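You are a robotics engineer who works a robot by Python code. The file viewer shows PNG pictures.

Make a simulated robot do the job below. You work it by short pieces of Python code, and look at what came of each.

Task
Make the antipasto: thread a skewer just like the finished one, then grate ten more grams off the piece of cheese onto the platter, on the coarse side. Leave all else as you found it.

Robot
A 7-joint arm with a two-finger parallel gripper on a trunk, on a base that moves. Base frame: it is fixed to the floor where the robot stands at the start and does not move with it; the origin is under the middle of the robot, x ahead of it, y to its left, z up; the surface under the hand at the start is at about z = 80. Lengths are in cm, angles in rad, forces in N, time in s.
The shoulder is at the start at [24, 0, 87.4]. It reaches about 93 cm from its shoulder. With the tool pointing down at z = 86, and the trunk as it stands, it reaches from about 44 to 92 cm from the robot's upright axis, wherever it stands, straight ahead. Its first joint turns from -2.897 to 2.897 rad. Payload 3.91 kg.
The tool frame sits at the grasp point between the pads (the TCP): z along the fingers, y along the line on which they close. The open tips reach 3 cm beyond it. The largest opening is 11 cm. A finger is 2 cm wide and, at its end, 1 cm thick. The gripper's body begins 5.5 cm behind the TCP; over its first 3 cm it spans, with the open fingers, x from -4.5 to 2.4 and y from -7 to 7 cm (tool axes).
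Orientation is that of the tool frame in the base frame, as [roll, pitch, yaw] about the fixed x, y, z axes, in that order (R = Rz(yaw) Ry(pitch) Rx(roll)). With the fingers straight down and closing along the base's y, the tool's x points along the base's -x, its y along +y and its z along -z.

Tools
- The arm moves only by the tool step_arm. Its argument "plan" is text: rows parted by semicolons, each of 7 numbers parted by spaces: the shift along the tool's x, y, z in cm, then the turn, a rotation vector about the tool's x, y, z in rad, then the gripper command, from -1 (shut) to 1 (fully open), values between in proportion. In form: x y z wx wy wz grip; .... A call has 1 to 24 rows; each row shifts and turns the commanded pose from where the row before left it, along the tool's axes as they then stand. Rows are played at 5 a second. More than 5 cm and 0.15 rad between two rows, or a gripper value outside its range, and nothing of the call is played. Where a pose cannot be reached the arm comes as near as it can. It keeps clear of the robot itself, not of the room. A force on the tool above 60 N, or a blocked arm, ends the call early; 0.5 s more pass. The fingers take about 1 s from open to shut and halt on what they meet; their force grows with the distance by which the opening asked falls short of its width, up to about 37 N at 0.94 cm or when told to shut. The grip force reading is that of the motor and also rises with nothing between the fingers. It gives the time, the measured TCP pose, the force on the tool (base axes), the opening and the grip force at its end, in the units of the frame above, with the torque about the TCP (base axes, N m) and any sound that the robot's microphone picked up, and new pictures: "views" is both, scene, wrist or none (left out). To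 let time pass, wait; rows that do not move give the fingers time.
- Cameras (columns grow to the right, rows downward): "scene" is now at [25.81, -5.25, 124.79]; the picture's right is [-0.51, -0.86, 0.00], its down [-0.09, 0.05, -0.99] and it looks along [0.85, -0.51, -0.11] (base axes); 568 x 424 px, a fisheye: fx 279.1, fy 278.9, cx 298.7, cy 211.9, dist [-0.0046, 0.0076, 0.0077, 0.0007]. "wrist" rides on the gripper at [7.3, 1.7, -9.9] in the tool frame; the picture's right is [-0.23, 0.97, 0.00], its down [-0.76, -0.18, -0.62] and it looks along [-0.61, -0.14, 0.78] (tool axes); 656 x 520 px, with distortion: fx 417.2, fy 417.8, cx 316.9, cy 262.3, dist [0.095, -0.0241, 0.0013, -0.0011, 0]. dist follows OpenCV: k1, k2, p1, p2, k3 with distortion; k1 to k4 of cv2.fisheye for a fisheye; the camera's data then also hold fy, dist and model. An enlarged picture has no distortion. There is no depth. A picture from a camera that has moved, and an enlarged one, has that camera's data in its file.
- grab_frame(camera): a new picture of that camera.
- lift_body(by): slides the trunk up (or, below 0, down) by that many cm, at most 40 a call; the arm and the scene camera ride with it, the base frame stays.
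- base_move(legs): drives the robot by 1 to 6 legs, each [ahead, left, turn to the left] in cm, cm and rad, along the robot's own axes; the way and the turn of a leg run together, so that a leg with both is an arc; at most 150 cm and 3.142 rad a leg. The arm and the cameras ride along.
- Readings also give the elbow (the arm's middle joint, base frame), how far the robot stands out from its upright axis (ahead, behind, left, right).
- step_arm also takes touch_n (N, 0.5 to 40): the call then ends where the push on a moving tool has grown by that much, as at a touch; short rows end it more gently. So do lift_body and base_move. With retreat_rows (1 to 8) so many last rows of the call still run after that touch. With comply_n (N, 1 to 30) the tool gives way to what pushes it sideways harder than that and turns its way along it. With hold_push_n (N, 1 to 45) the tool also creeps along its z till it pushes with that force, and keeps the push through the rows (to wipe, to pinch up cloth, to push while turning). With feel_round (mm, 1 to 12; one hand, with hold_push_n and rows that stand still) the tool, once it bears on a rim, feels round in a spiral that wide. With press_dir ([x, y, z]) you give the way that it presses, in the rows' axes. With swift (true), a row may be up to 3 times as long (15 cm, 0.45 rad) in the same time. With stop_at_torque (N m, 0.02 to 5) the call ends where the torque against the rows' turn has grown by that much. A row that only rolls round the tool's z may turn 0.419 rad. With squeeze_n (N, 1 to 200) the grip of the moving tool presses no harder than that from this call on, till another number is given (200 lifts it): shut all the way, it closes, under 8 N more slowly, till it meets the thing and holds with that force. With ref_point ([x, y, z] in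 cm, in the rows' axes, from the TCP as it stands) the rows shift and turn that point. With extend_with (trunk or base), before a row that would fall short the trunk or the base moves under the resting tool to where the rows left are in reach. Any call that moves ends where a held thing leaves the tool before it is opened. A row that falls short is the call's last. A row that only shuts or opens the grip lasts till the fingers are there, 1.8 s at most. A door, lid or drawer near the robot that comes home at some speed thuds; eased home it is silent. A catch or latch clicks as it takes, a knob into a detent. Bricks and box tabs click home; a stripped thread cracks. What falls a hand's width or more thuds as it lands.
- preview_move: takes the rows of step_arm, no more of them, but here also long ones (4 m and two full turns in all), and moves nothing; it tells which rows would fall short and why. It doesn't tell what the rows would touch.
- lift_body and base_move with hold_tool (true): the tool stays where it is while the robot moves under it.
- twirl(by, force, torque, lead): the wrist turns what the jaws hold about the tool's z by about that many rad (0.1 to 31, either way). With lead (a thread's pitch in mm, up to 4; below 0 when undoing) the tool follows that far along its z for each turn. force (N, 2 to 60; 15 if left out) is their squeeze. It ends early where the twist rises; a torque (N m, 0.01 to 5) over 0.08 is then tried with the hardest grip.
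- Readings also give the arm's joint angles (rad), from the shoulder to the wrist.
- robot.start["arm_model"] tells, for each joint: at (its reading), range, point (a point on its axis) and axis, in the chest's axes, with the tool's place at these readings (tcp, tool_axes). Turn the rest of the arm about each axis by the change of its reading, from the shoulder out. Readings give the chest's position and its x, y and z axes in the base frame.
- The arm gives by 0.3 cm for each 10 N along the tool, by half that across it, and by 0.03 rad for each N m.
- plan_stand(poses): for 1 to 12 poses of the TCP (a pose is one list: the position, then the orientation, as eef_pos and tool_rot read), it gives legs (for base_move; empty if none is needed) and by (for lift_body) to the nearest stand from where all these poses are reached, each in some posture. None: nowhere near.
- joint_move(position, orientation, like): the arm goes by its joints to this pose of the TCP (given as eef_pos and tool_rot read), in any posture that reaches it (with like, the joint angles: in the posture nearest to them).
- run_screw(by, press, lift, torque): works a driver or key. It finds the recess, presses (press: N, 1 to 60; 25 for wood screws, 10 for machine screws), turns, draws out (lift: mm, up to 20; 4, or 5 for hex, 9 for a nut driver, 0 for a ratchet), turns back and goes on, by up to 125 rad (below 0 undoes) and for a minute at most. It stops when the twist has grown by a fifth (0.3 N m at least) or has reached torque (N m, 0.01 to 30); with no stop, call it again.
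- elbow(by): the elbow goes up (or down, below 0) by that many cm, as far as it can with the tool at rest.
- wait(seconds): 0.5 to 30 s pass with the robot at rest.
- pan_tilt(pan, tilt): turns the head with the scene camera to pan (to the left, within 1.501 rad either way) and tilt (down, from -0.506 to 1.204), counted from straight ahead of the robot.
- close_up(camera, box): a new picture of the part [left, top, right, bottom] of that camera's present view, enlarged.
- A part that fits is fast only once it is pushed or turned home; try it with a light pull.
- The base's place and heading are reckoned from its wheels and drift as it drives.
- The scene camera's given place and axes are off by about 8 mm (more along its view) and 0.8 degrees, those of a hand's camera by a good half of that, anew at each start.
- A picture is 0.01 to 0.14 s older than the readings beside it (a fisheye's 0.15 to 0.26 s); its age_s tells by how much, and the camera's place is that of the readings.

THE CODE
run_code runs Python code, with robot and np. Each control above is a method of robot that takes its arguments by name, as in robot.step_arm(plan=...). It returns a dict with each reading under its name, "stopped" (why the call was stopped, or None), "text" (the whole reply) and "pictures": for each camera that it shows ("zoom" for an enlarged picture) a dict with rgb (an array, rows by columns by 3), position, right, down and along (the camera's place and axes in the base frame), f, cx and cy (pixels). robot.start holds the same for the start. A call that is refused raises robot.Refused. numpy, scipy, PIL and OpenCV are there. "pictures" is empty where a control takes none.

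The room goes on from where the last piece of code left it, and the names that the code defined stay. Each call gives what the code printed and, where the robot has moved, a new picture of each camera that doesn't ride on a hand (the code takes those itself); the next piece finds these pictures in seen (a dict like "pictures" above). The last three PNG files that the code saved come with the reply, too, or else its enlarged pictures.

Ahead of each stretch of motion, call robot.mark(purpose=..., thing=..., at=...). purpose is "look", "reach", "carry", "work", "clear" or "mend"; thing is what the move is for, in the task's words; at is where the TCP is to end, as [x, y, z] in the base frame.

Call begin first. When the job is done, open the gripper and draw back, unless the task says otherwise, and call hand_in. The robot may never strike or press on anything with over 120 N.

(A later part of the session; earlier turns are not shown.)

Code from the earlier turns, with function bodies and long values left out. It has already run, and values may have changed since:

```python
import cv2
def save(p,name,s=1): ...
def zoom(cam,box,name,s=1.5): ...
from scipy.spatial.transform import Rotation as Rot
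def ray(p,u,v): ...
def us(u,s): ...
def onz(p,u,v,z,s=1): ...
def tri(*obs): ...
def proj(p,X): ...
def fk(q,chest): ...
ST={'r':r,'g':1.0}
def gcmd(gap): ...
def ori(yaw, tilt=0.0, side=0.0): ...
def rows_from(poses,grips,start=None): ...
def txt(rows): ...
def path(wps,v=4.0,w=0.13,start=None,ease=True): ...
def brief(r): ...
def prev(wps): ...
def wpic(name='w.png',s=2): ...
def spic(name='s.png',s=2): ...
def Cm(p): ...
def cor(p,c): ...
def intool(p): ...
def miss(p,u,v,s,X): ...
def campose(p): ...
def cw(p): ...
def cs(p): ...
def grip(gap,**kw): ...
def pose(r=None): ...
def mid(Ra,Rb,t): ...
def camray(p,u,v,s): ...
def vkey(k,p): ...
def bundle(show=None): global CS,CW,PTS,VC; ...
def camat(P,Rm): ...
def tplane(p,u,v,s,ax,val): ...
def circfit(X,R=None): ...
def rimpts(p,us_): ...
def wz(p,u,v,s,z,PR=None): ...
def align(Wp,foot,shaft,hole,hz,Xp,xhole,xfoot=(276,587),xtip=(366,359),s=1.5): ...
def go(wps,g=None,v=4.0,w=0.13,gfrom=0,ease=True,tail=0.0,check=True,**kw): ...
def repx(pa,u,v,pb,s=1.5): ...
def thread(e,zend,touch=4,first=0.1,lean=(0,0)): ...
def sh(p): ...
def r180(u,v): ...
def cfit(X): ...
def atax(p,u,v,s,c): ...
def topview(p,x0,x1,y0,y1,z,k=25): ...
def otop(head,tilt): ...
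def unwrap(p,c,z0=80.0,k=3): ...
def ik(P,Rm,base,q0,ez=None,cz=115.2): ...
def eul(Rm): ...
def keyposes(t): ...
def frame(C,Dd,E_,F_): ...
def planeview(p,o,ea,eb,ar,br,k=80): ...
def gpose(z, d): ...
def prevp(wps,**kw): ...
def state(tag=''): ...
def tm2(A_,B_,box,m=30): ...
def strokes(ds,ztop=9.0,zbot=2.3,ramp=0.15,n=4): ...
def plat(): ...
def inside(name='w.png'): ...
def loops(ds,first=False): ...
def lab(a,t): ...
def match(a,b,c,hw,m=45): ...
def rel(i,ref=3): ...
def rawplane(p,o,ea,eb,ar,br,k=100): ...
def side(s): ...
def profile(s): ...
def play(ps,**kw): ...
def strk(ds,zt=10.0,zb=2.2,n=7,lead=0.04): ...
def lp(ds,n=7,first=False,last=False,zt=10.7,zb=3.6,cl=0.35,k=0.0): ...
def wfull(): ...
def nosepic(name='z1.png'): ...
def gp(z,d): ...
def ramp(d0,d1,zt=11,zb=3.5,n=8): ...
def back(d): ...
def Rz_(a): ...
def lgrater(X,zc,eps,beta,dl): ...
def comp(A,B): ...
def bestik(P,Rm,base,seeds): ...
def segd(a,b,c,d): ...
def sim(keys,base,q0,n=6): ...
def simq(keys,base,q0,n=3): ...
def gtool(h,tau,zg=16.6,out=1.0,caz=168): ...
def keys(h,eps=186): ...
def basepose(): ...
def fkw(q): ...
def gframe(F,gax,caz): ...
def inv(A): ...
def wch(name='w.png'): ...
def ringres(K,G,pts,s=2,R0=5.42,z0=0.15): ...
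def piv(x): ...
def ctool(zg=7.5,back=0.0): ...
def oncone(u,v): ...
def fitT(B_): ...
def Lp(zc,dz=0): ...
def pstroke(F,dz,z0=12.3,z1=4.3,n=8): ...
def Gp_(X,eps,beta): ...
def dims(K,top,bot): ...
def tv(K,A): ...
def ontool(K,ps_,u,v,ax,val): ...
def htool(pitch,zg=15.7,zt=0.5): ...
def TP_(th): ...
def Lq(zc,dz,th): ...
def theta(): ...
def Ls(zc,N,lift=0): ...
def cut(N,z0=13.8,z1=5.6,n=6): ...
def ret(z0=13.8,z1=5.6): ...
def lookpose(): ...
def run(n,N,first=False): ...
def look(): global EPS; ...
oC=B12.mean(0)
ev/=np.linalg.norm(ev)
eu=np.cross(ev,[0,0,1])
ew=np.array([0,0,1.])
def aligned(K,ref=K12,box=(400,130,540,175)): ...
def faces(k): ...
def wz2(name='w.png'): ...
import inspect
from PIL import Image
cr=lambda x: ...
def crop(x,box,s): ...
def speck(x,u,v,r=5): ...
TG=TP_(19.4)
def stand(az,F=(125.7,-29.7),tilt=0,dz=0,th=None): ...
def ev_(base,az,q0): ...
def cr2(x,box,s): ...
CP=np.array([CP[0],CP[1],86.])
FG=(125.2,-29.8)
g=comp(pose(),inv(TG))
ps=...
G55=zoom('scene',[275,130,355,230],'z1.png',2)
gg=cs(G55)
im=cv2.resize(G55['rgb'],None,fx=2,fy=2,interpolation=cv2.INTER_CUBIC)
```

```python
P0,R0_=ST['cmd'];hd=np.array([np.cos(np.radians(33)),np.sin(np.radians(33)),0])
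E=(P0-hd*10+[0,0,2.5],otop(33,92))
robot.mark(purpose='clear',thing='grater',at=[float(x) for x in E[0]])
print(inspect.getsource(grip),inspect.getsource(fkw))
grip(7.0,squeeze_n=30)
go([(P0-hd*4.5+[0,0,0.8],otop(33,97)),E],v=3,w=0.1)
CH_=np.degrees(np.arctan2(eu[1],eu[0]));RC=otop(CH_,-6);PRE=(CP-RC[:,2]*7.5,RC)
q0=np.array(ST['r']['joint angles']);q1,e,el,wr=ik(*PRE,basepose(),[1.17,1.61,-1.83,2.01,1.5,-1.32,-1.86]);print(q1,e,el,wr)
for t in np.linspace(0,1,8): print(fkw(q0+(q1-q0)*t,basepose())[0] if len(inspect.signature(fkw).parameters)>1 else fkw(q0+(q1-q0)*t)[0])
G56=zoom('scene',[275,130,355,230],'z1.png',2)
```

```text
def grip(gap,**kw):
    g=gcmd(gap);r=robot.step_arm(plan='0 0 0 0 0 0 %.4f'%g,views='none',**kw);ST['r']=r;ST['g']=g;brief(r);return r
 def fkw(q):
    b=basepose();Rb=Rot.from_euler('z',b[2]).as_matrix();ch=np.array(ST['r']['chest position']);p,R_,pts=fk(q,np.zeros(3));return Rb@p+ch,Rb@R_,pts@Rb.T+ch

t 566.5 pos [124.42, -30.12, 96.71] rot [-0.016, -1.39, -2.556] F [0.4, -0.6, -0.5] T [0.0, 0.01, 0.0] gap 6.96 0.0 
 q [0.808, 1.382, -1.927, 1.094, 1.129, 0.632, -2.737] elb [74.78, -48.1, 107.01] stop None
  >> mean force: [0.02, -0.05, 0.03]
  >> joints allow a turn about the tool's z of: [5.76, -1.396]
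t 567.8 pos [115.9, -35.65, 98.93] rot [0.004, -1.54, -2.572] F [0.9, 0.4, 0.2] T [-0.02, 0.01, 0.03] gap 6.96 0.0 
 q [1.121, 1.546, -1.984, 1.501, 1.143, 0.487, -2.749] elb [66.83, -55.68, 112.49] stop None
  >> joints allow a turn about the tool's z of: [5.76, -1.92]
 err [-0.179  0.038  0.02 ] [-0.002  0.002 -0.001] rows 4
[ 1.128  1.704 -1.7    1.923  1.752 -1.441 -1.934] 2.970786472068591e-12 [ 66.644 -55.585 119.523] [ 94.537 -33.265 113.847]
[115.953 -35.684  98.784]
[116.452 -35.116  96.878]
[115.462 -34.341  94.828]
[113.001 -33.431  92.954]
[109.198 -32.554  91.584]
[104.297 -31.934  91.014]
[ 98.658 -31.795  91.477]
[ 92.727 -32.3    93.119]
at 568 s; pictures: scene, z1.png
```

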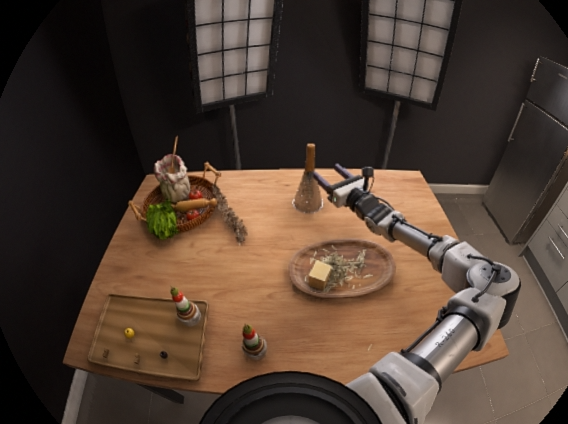

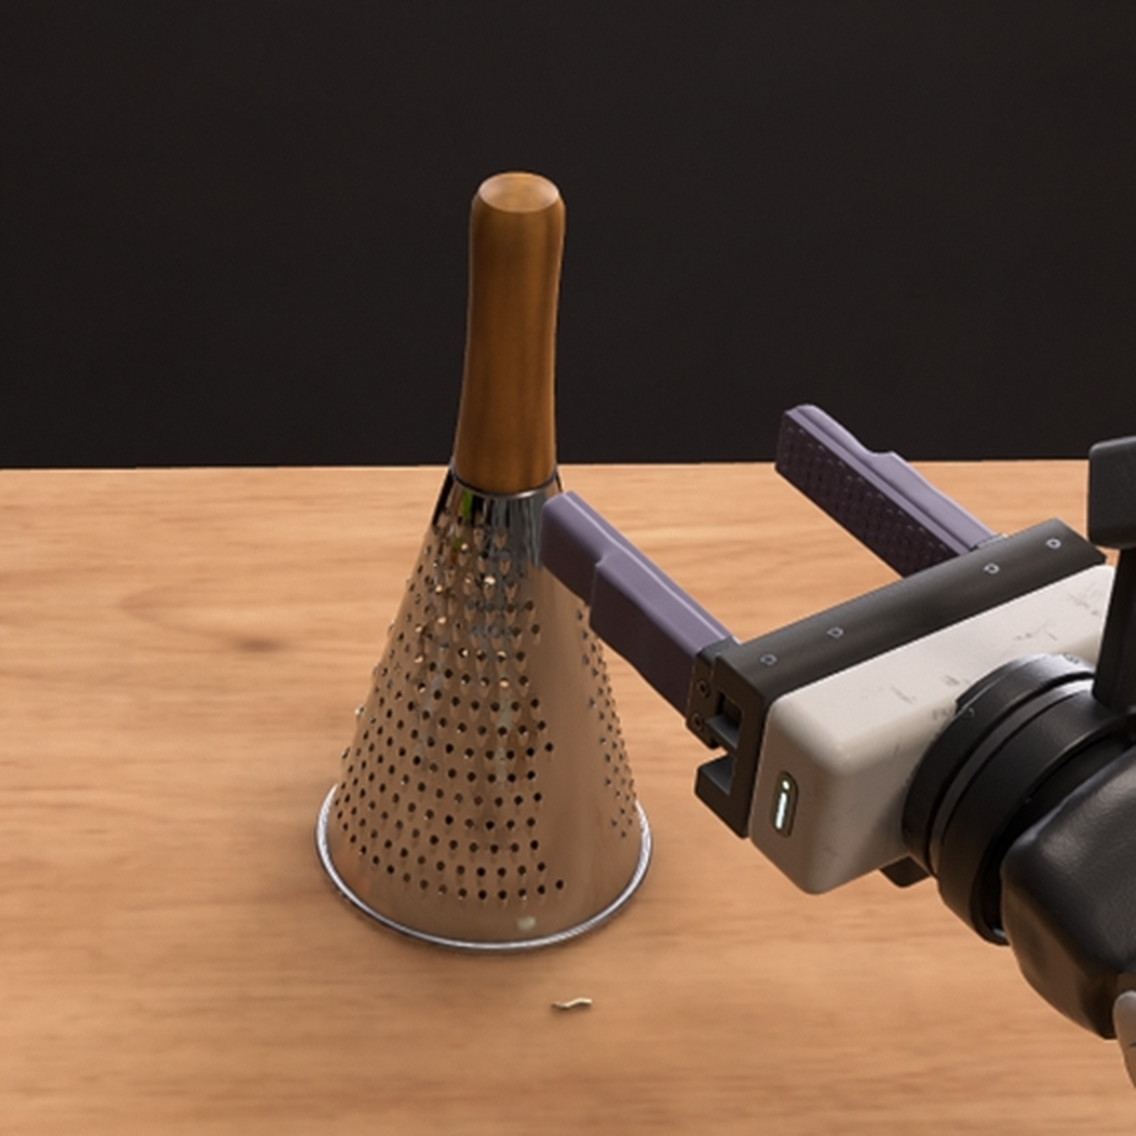

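```python
PRE=(CP-RC[:,2]*9,RC);q1,e,el,wr=ik(*PRE,basepose(),q1)
robot.mark(purpose='reach',thing='piece of cheese',at=[float(x) for x in CP])
r=robot.joint_move(position=[float(x) for x in PRE[0]],orientation=[float(x) for x in Rot.from_matrix(RC).as_euler('xyz')],like=[float(x) for x in q1]);ST['r']=r;ST['cmd']=None;brief(r)
G57=zoom('scene',[280,210,390,320],'z1.png',2);W92=wpic()
w=cw(W92);im=cv2.resize(W92['rgb'],None,fx=2,fy=2,interpolation=cv2.INTER_CUBIC)
for a,b in ((0,-2.13),(0,2.13),(5.1,-2.13),(5.1,2.13)):
    u=proj(w,oC+a*eu+b*ev+4.85*ew)*2;cv2.circle(im,(int(u[0]),int(u[1])),4,(0,255,0),-1)
Image.fromarray(im).save('w.png')
```

```text
t 571.0 pos [92.69, -32.46, 94.97] rot [-3.141, 0.104, -0.452] F [0.3, -0.2, -0.2] T [0.0, 0.04, -0.02] gap 6.96 0.1 
 q [1.14, 1.67, -1.628, 1.92, 1.744, -1.52, -1.93] elb [66.27, -55.95, 118.37] stop None
at 571 s; pictures: scene, z1.png, w.png
```

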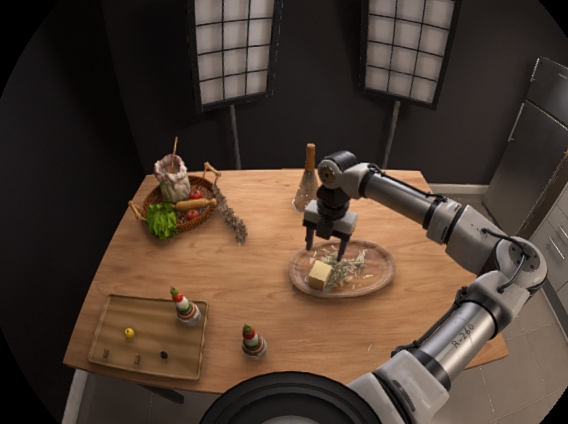

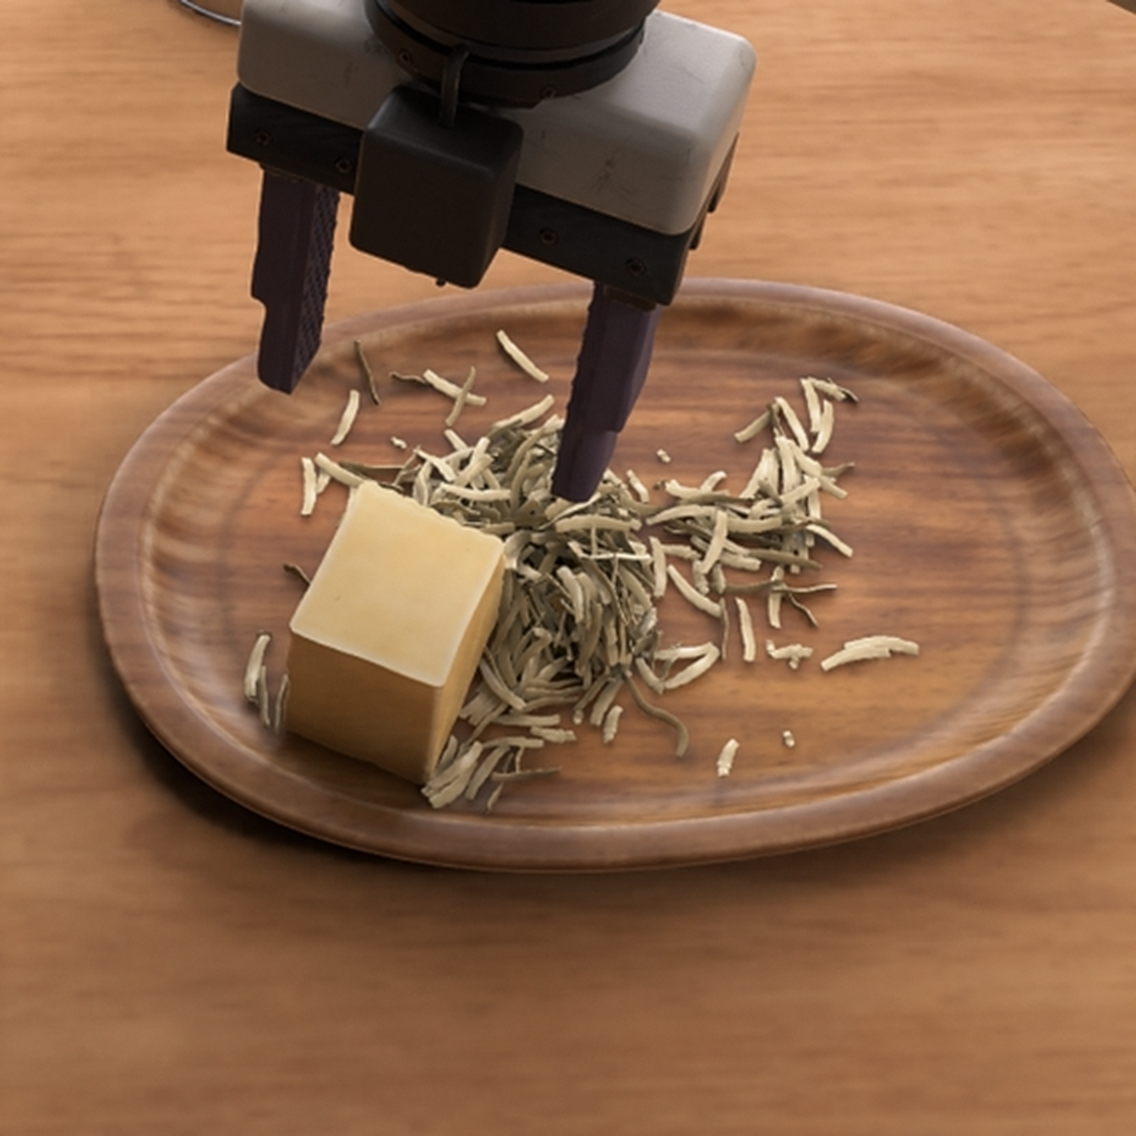

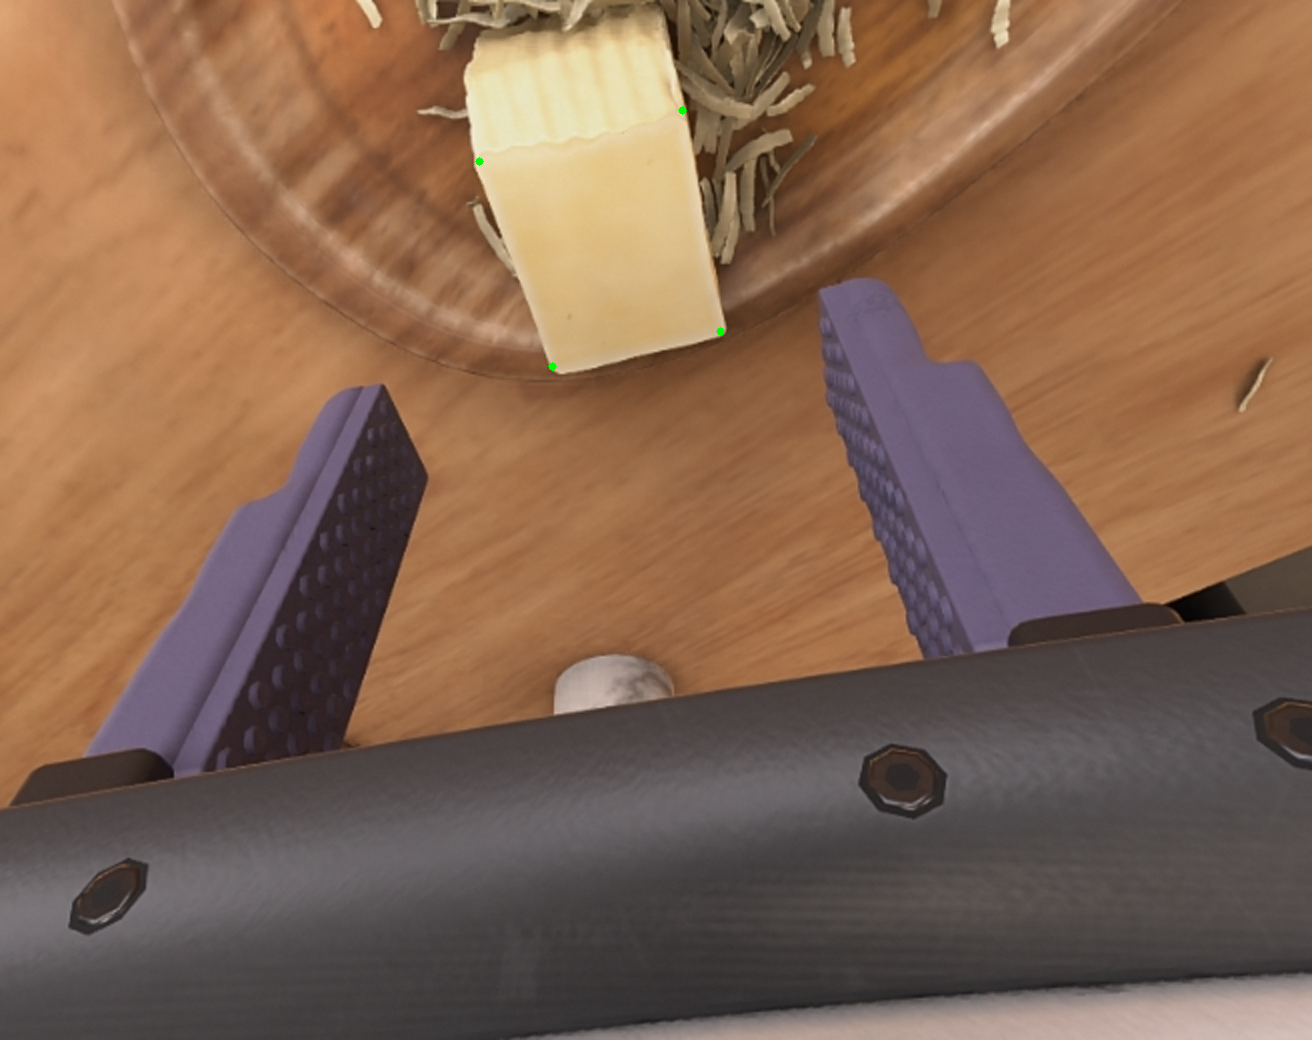

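```python
CG=CP+0.15*eu+[0,0,0.2]
go([(CG,RC)],g=gcmd(5.8),v=2.5,w=0.1)
G58=zoom('scene',[295,245,350,300],'z1.png',2)
if not ST['r']['stopped'] and abs(ST['r']['contact_force'][2])<3:
    r=robot.step_arm(plan='0 0 0 0 0 0 -1',views='none',squeeze_n=25);ST['r']=r;ST['g']=-1;brief(r)
    robot.mark(purpose='carry',thing='piece of cheese',at=[75.4,-26.3,85.3])
    go([(CG+[0,0,1.5]-0.2*eu,RC),(CG+[0,0,4.5]-0.5*eu,RC)],v=1.0,w=0.1)
    G59=zoom('scene',[280,210,390,320],'z2.png',2);W93=wpic()
```

```text
t 572.3 pos [92.18, -32.03, 86.17] rot [3.139, 0.108, -0.45] F [-1.3, -0.4, -0.3] T [-0.01, -0.01, 0.0] gap 5.75 0.0 
 q [1.126, 1.552, -1.777, 1.915, 1.587, -1.421, -1.916] elb [66.72, -55.82, 113.42] stop None
  >> joints allow a turn about the tool's z of: [4.887, -1.047]
 err [ 0.115  0.003 -0.044] [ 0.     0.004 -0.   ] rows 4
t 573.4 pos [92.18, -32.03, 86.18] rot [3.141, 0.108, -0.45] F [0.3, 1.3, 0.5] T [-0.02, 0.03, 0.01] gap 4.4 22.0 
 q [1.126, 1.552, -1.777, 1.915, 1.585, -1.421, -1.915] elb [66.72, -55.82, 113.42] stop None
  >> mean force: [-0.29, -0.06, 0.04]
  >> joints allow a turn about the tool's z of: [4.887, -1.047]
t 574.9 pos [91.51, -31.86, 90.88] rot [3.141, 0.108, -0.45] F [0.1, -0.7, -1.2] T [0.01, -0.01, -0.02] gap 4.4 22.0 
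 q [1.145, 1.611, -1.7, 1.958, 1.662, -1.471, -1.899] elb [66.34, -56.27, 116.11] stop None
  >> joints allow a turn about the tool's z of: [5.061, -1.047]
 err [-0.09   0.024  0.148] [ 0.002  0.003 -0.001] rows 5
at 575 s; pictures: scene, z1.png, z2.png, w.png
```

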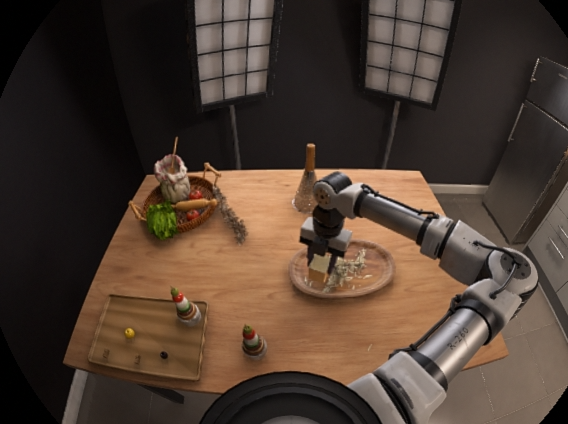

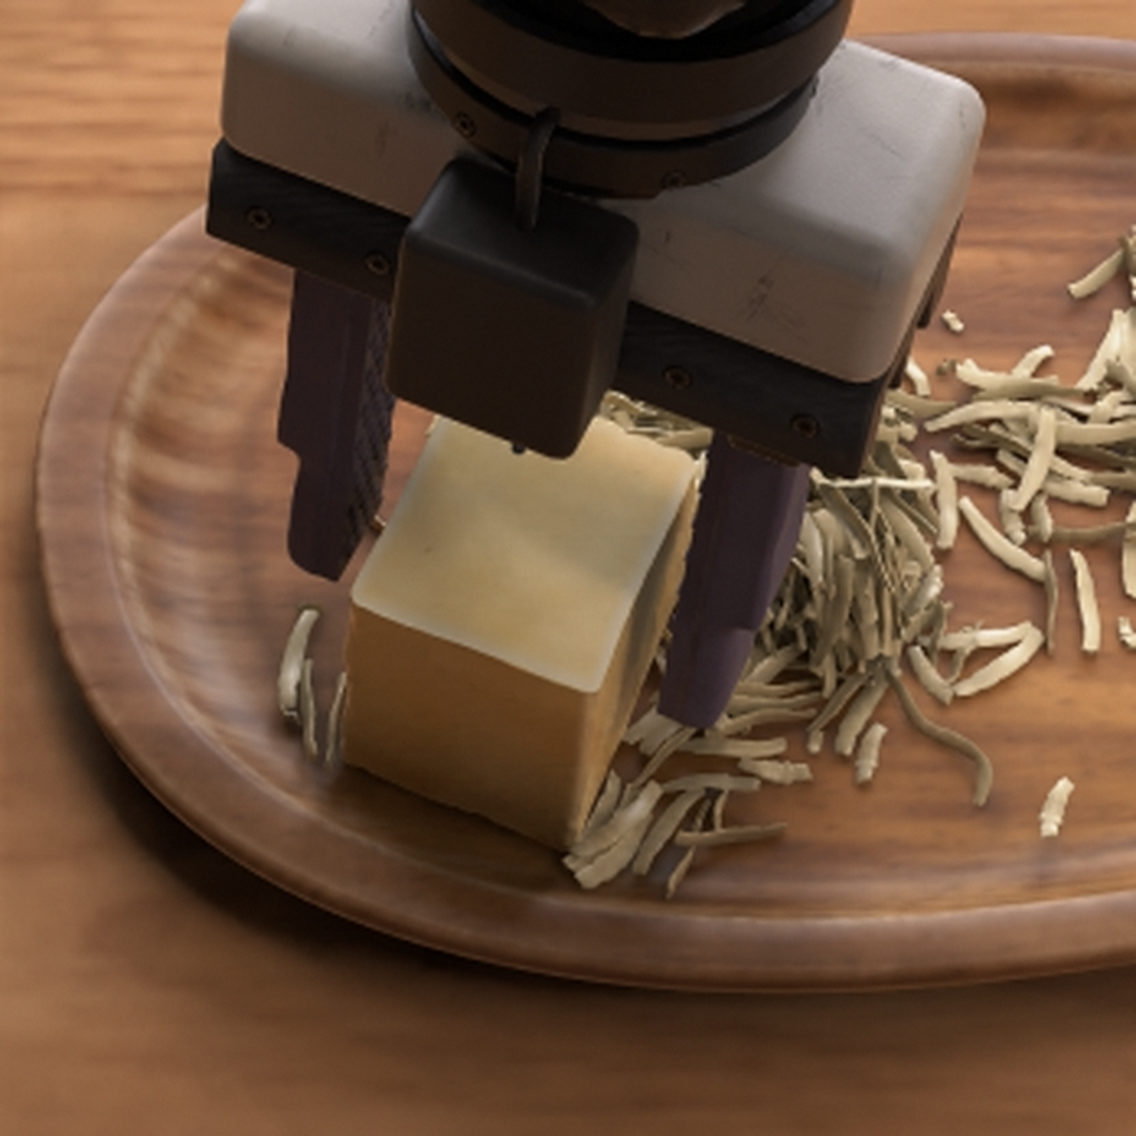

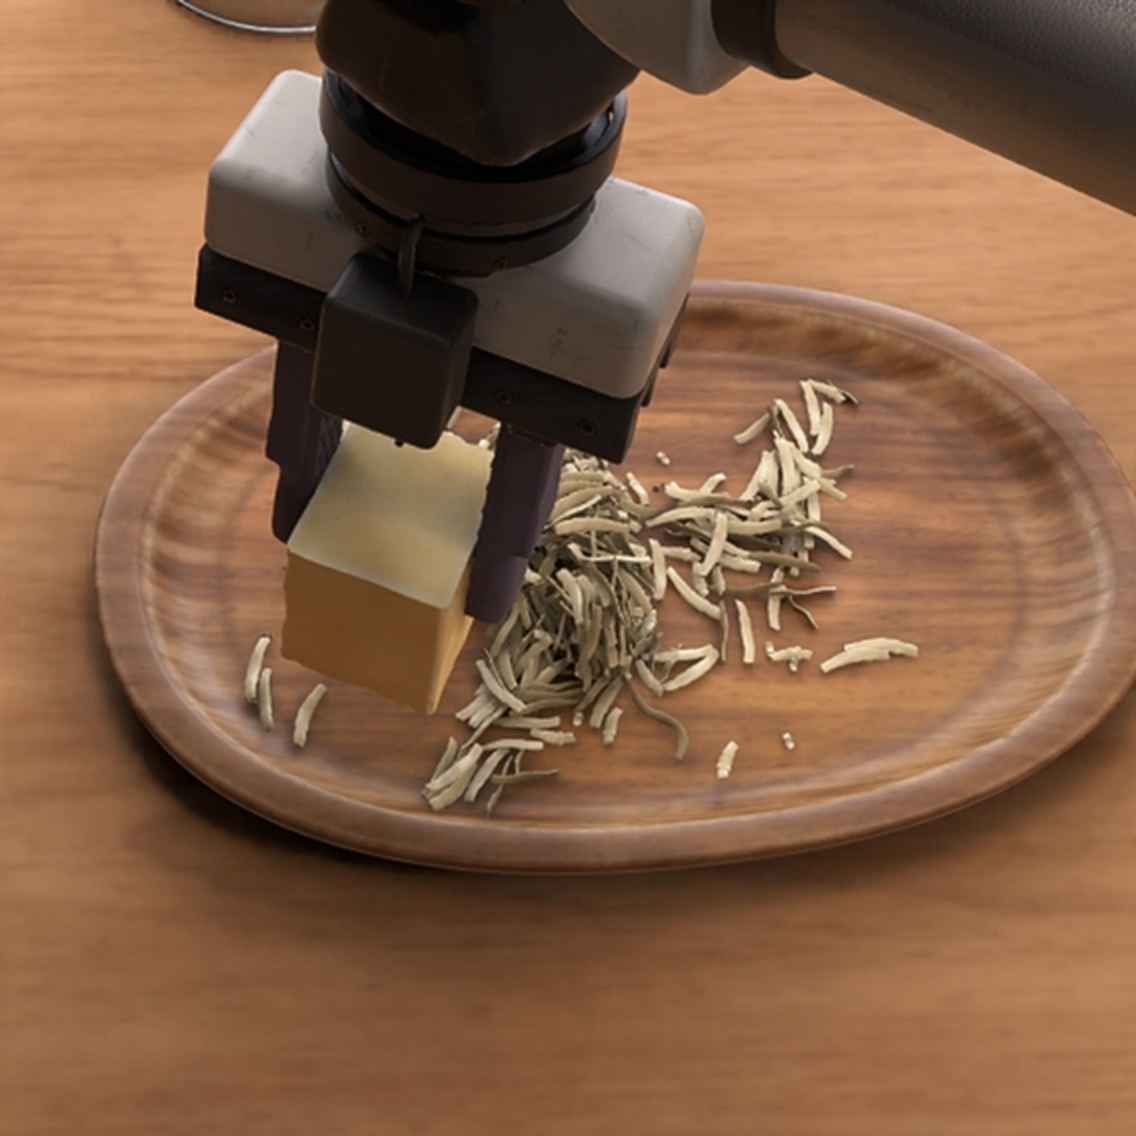

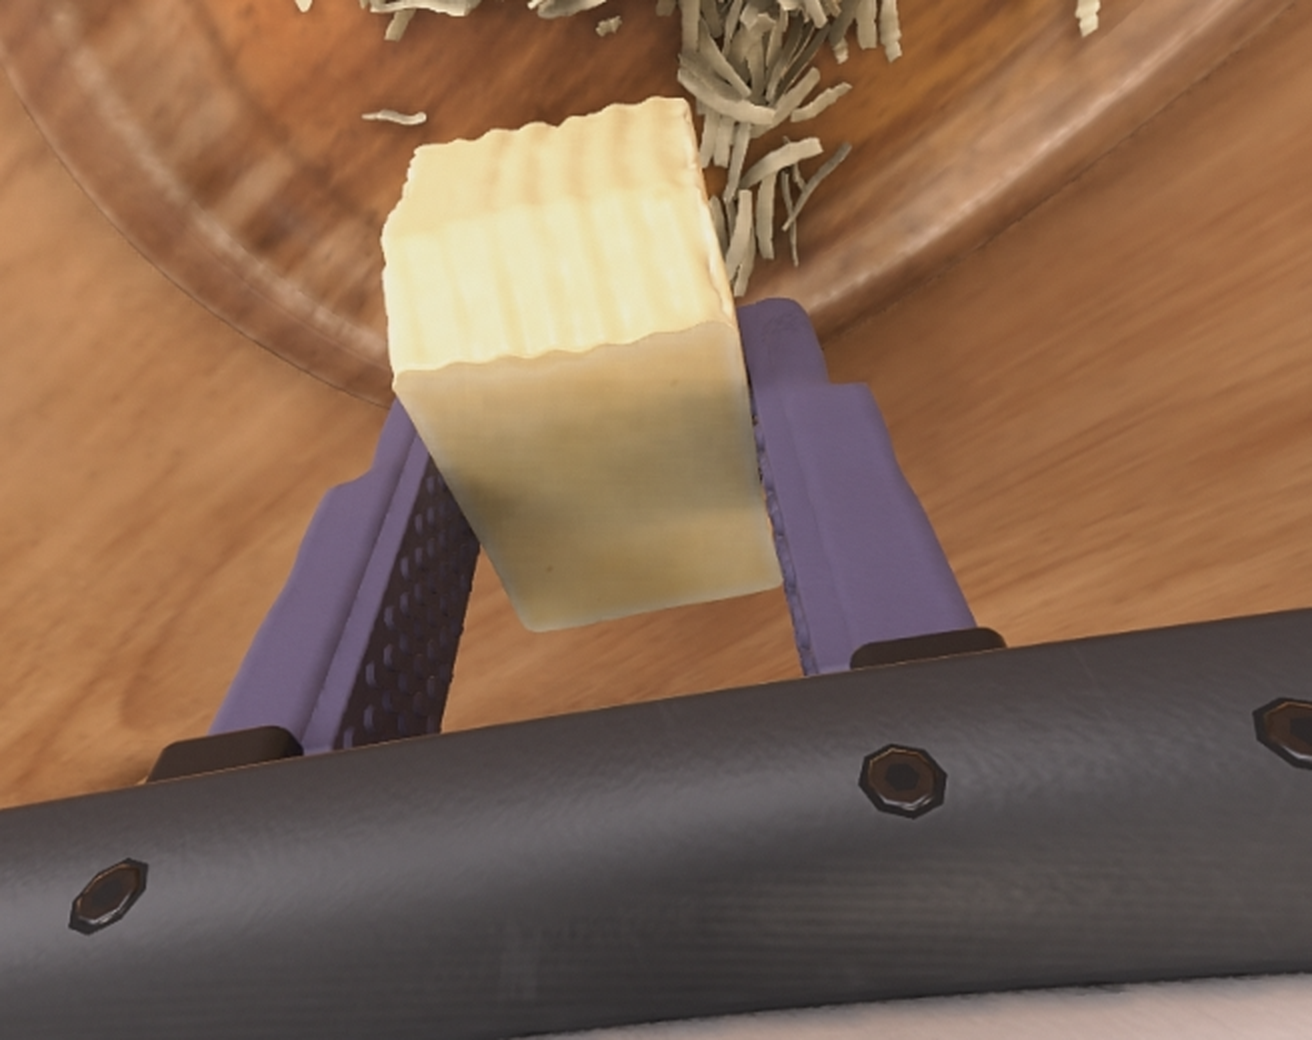

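```python
r=robot.wait(seconds=4);print([l for l in r['text'].split('\n') if 'mean' in l],'vol',4.35*4.9*5.85)
CD=np.array([75.5,-26.4,85.35]);RD=otop(8,-6)
WP=[(np.array([85,-30.5,91]),mid(RC,RD,0.45)),(CD+[1.2,-0.5,2.5],mid(RC,RD,0.95)),(CD+[0,0,0.7],RD)]
print(prevp(WP+[(CD,RD)],v=3.5,w=0.12))
sim([('now',pose())]+[('w',w_) for w_ in WP],basepose(),ST['r']['joint angles'])
```

```text
['mean force: [0.0, 0.13, -1.56]'] vol 124.69275
every row is in reach
now      margin/q6/skewer [ 0.49  1.41 25.43] q [ 1.13  1.67 -1.74  1.96  1.7  -1.41 -1.9 ] elb [ 66. -56. 118.] wr [ 93. -33. 111.] P [ 91.5 -31.8  90.8] low 96.1 87.8
w        margin/q6/skewer [ 0.38  1.41 19.8 ] q [ 1.23  1.67 -1.73  2.18  1.66 -1.42 -2.03] elb [ 63. -57. 118.] wr [ 87. -31. 111.] P [ 85.  -30.5  91. ] low 96.2 87.9
w        margin/q6/skewer [ 0.12  1.4  12.18] q [ 1.25  1.64 -1.84  2.44  1.5  -1.4  -2.08] elb [ 63. -58. 117.] wr [ 79. -27. 108.] P [ 76.7 -26.9  87.8] low 93.1 84.8
w        margin/q6/skewer [ 0.1   1.38 11.27] q [ 1.24  1.62 -1.9   2.46  1.44 -1.38 -2.07] elb [ 63. -58. 116.] wr [ 78. -26. 106.] P [ 75.5 -26.4  86. ] low 91.3 83.0
at 579 s; pictures: scene
```

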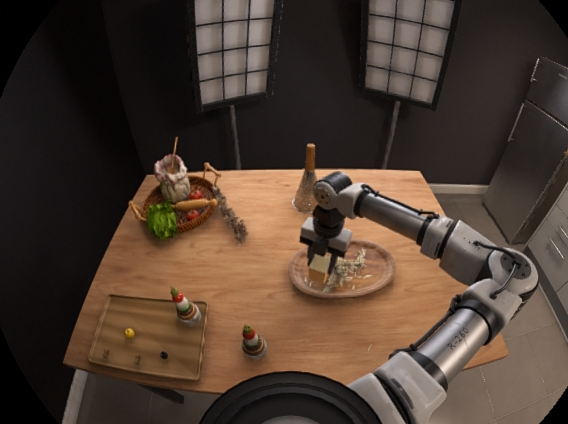

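```python
robot.mark(purpose='carry',thing='piece of cheese',at=[float(x) for x in CD])
r=go(WP,v=3.2,w=0.11)
if not r['stopped']:
    go([(CD-[0,0,0.5],RD)],v=0.3,ease=False,touch_n=3)
G60=zoom('scene',[225,270,345,390],'z1.png',2);W94=wpic()
```

```text
t 580.6 pos [75.27, -26.26, 85.61] rot [3.139, 0.101, 0.139] F [-0.1, -0.1, -1.9] T [-0.02, 0.01, 0.03] gap 4.4 21.4 
 q [1.255, 1.574, -1.888, 2.473, 1.412, -1.422, -2.061] elb [62.55, -57.94, 113.99] stop None
  >> joints allow a turn about the tool's z of: [5.236, -0.873]
 err [-0.206  0.173 -0.35 ] [-0.002 -0.004 -0.   ] rows 7
t 581.9 pos [75.45, -26.31, 85.35] rot [3.139, 0.101, 0.137] F [0.7, -0.8, -0.2] T [-0.01, 0.06, 0.01] gap 4.4 21.8 
 q [1.257, 1.571, -1.897, 2.466, 1.405, -1.417, -2.066] elb [62.54, -57.9, 113.68] stop stopped in row 4: the force on the tool changed by as much as was asked; the commanded pose now lies on the row's line, as far along as the tool got
  >> joints allow a turn about the tool's z of: [5.236, -0.873]
  >> stopped in row 4: the force on the tool changed by as much as was asked; the commanded pose now lies on the row's line, as far along as the tool got
 err [-0.062  0.029  0.541] [-0.001 -0.003 -0.001] rows 5
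at 582 s; pictures: scene, z1.png, w.png
```

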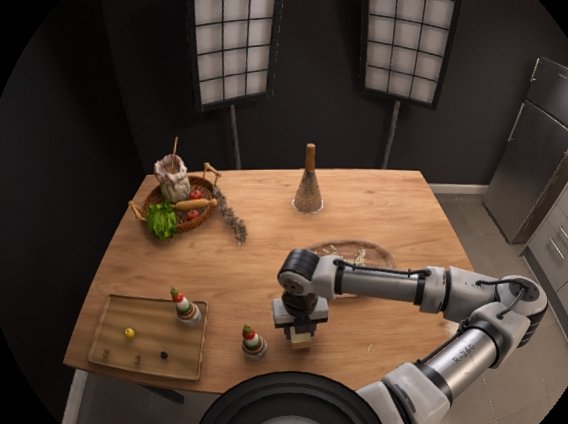

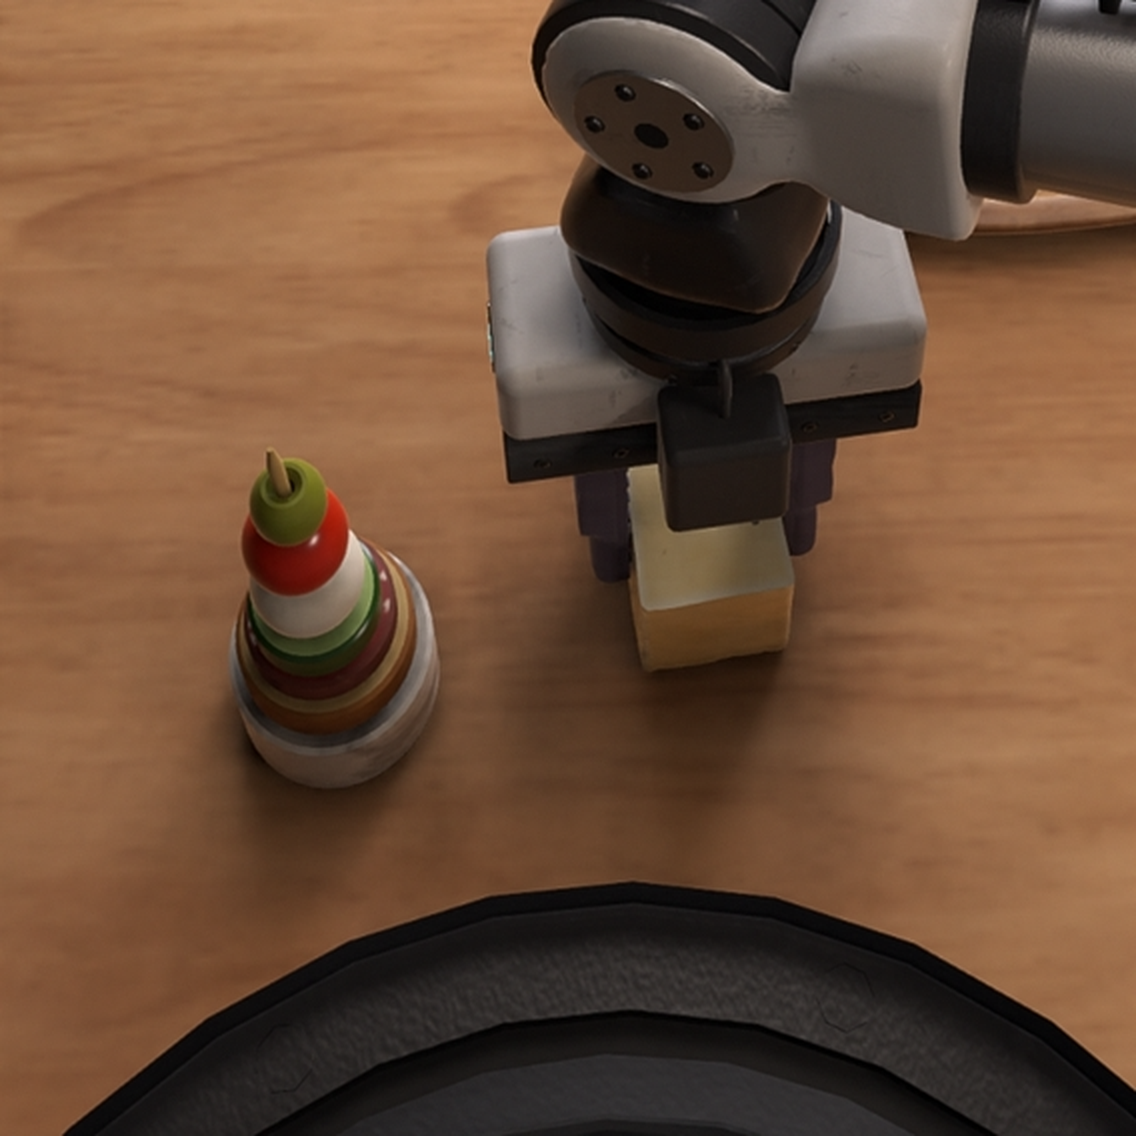

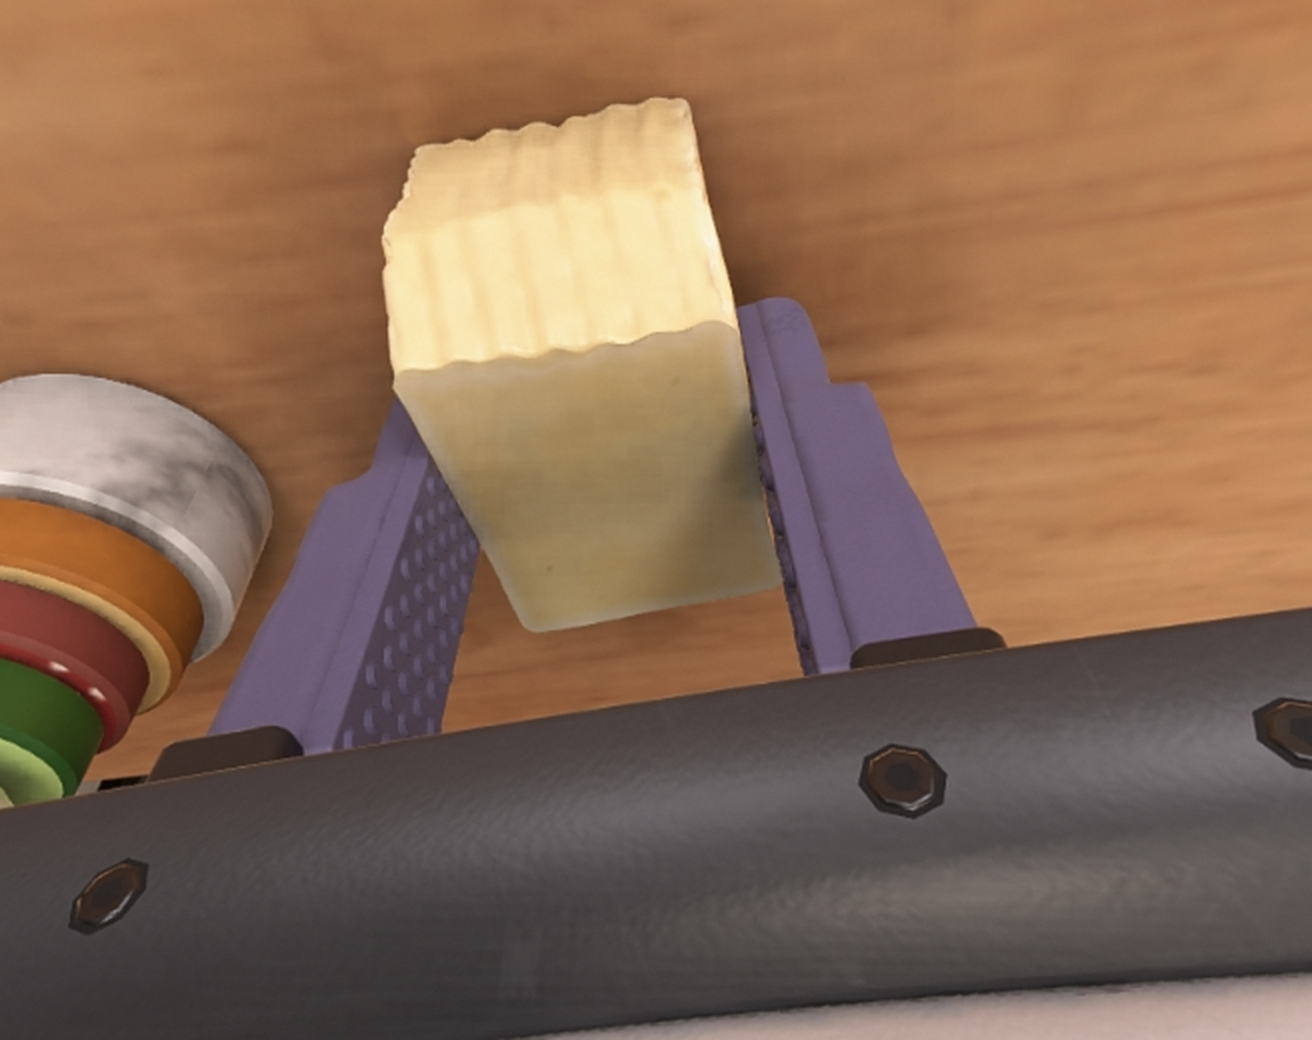

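```python
E=(np.array([79,-56,104.]),otop(-25,-4))
robot.mark(purpose='clear',thing='piece of cheese',at=[float(x) for x in E[0]])
WP=[(CD+[0.7,0,5],RD),(CD+[4,-7,13],mid(RD,E[1],0.2)),E]
print(prevp(WP))
grip(6.2)
go(WP,g=1.0,gfrom=5,v=3.5,w=0.11)
F1=zoom('scene',[110,130,400,390],'z1.png',2.4);F2=zoom('scene',[160,270,330,380],'z2.png',2.4);F3=zoom('scene',[250,135,420,305],'z3.png',2.4)
```

```text
every row is in reach
t 582.7 pos [75.45, -26.31, 85.35] rot [3.139, 0.103, 0.137] F [0.2, -0.2, -0.4] T [-0.01, 0.0, -0.02] gap 6.17 0.1 
 q [1.257, 1.571, -1.897, 2.464, 1.405, -1.417, -2.066] elb [62.54, -57.9, 113.68] stop None
  >> mean force: [0.04, 0.1, 0.05]
  >> joints allow a turn about the tool's z of: [5.236, -0.873]
t 585.6 pos [79.12, -55.86, 104.06] rot [3.141, 0.071, -0.436] F [-0.3, -0.1, -0.6] T [-0.02, 0.0, 0.0] gap 11.01 0.0 
 q [1.77, 1.742, -1.438, 1.953, 1.82, -1.688, -2.51] elb [44.21, -59.99, 121.64] stop None
  >> joints allow a turn about the tool's z of: [2.094, -0.524]
 err [0.141 0.162 0.083] [0.    0.002 0.001] rows 12
at 586 s; pictures: scene, z1.png, z2.png, z3.png
```

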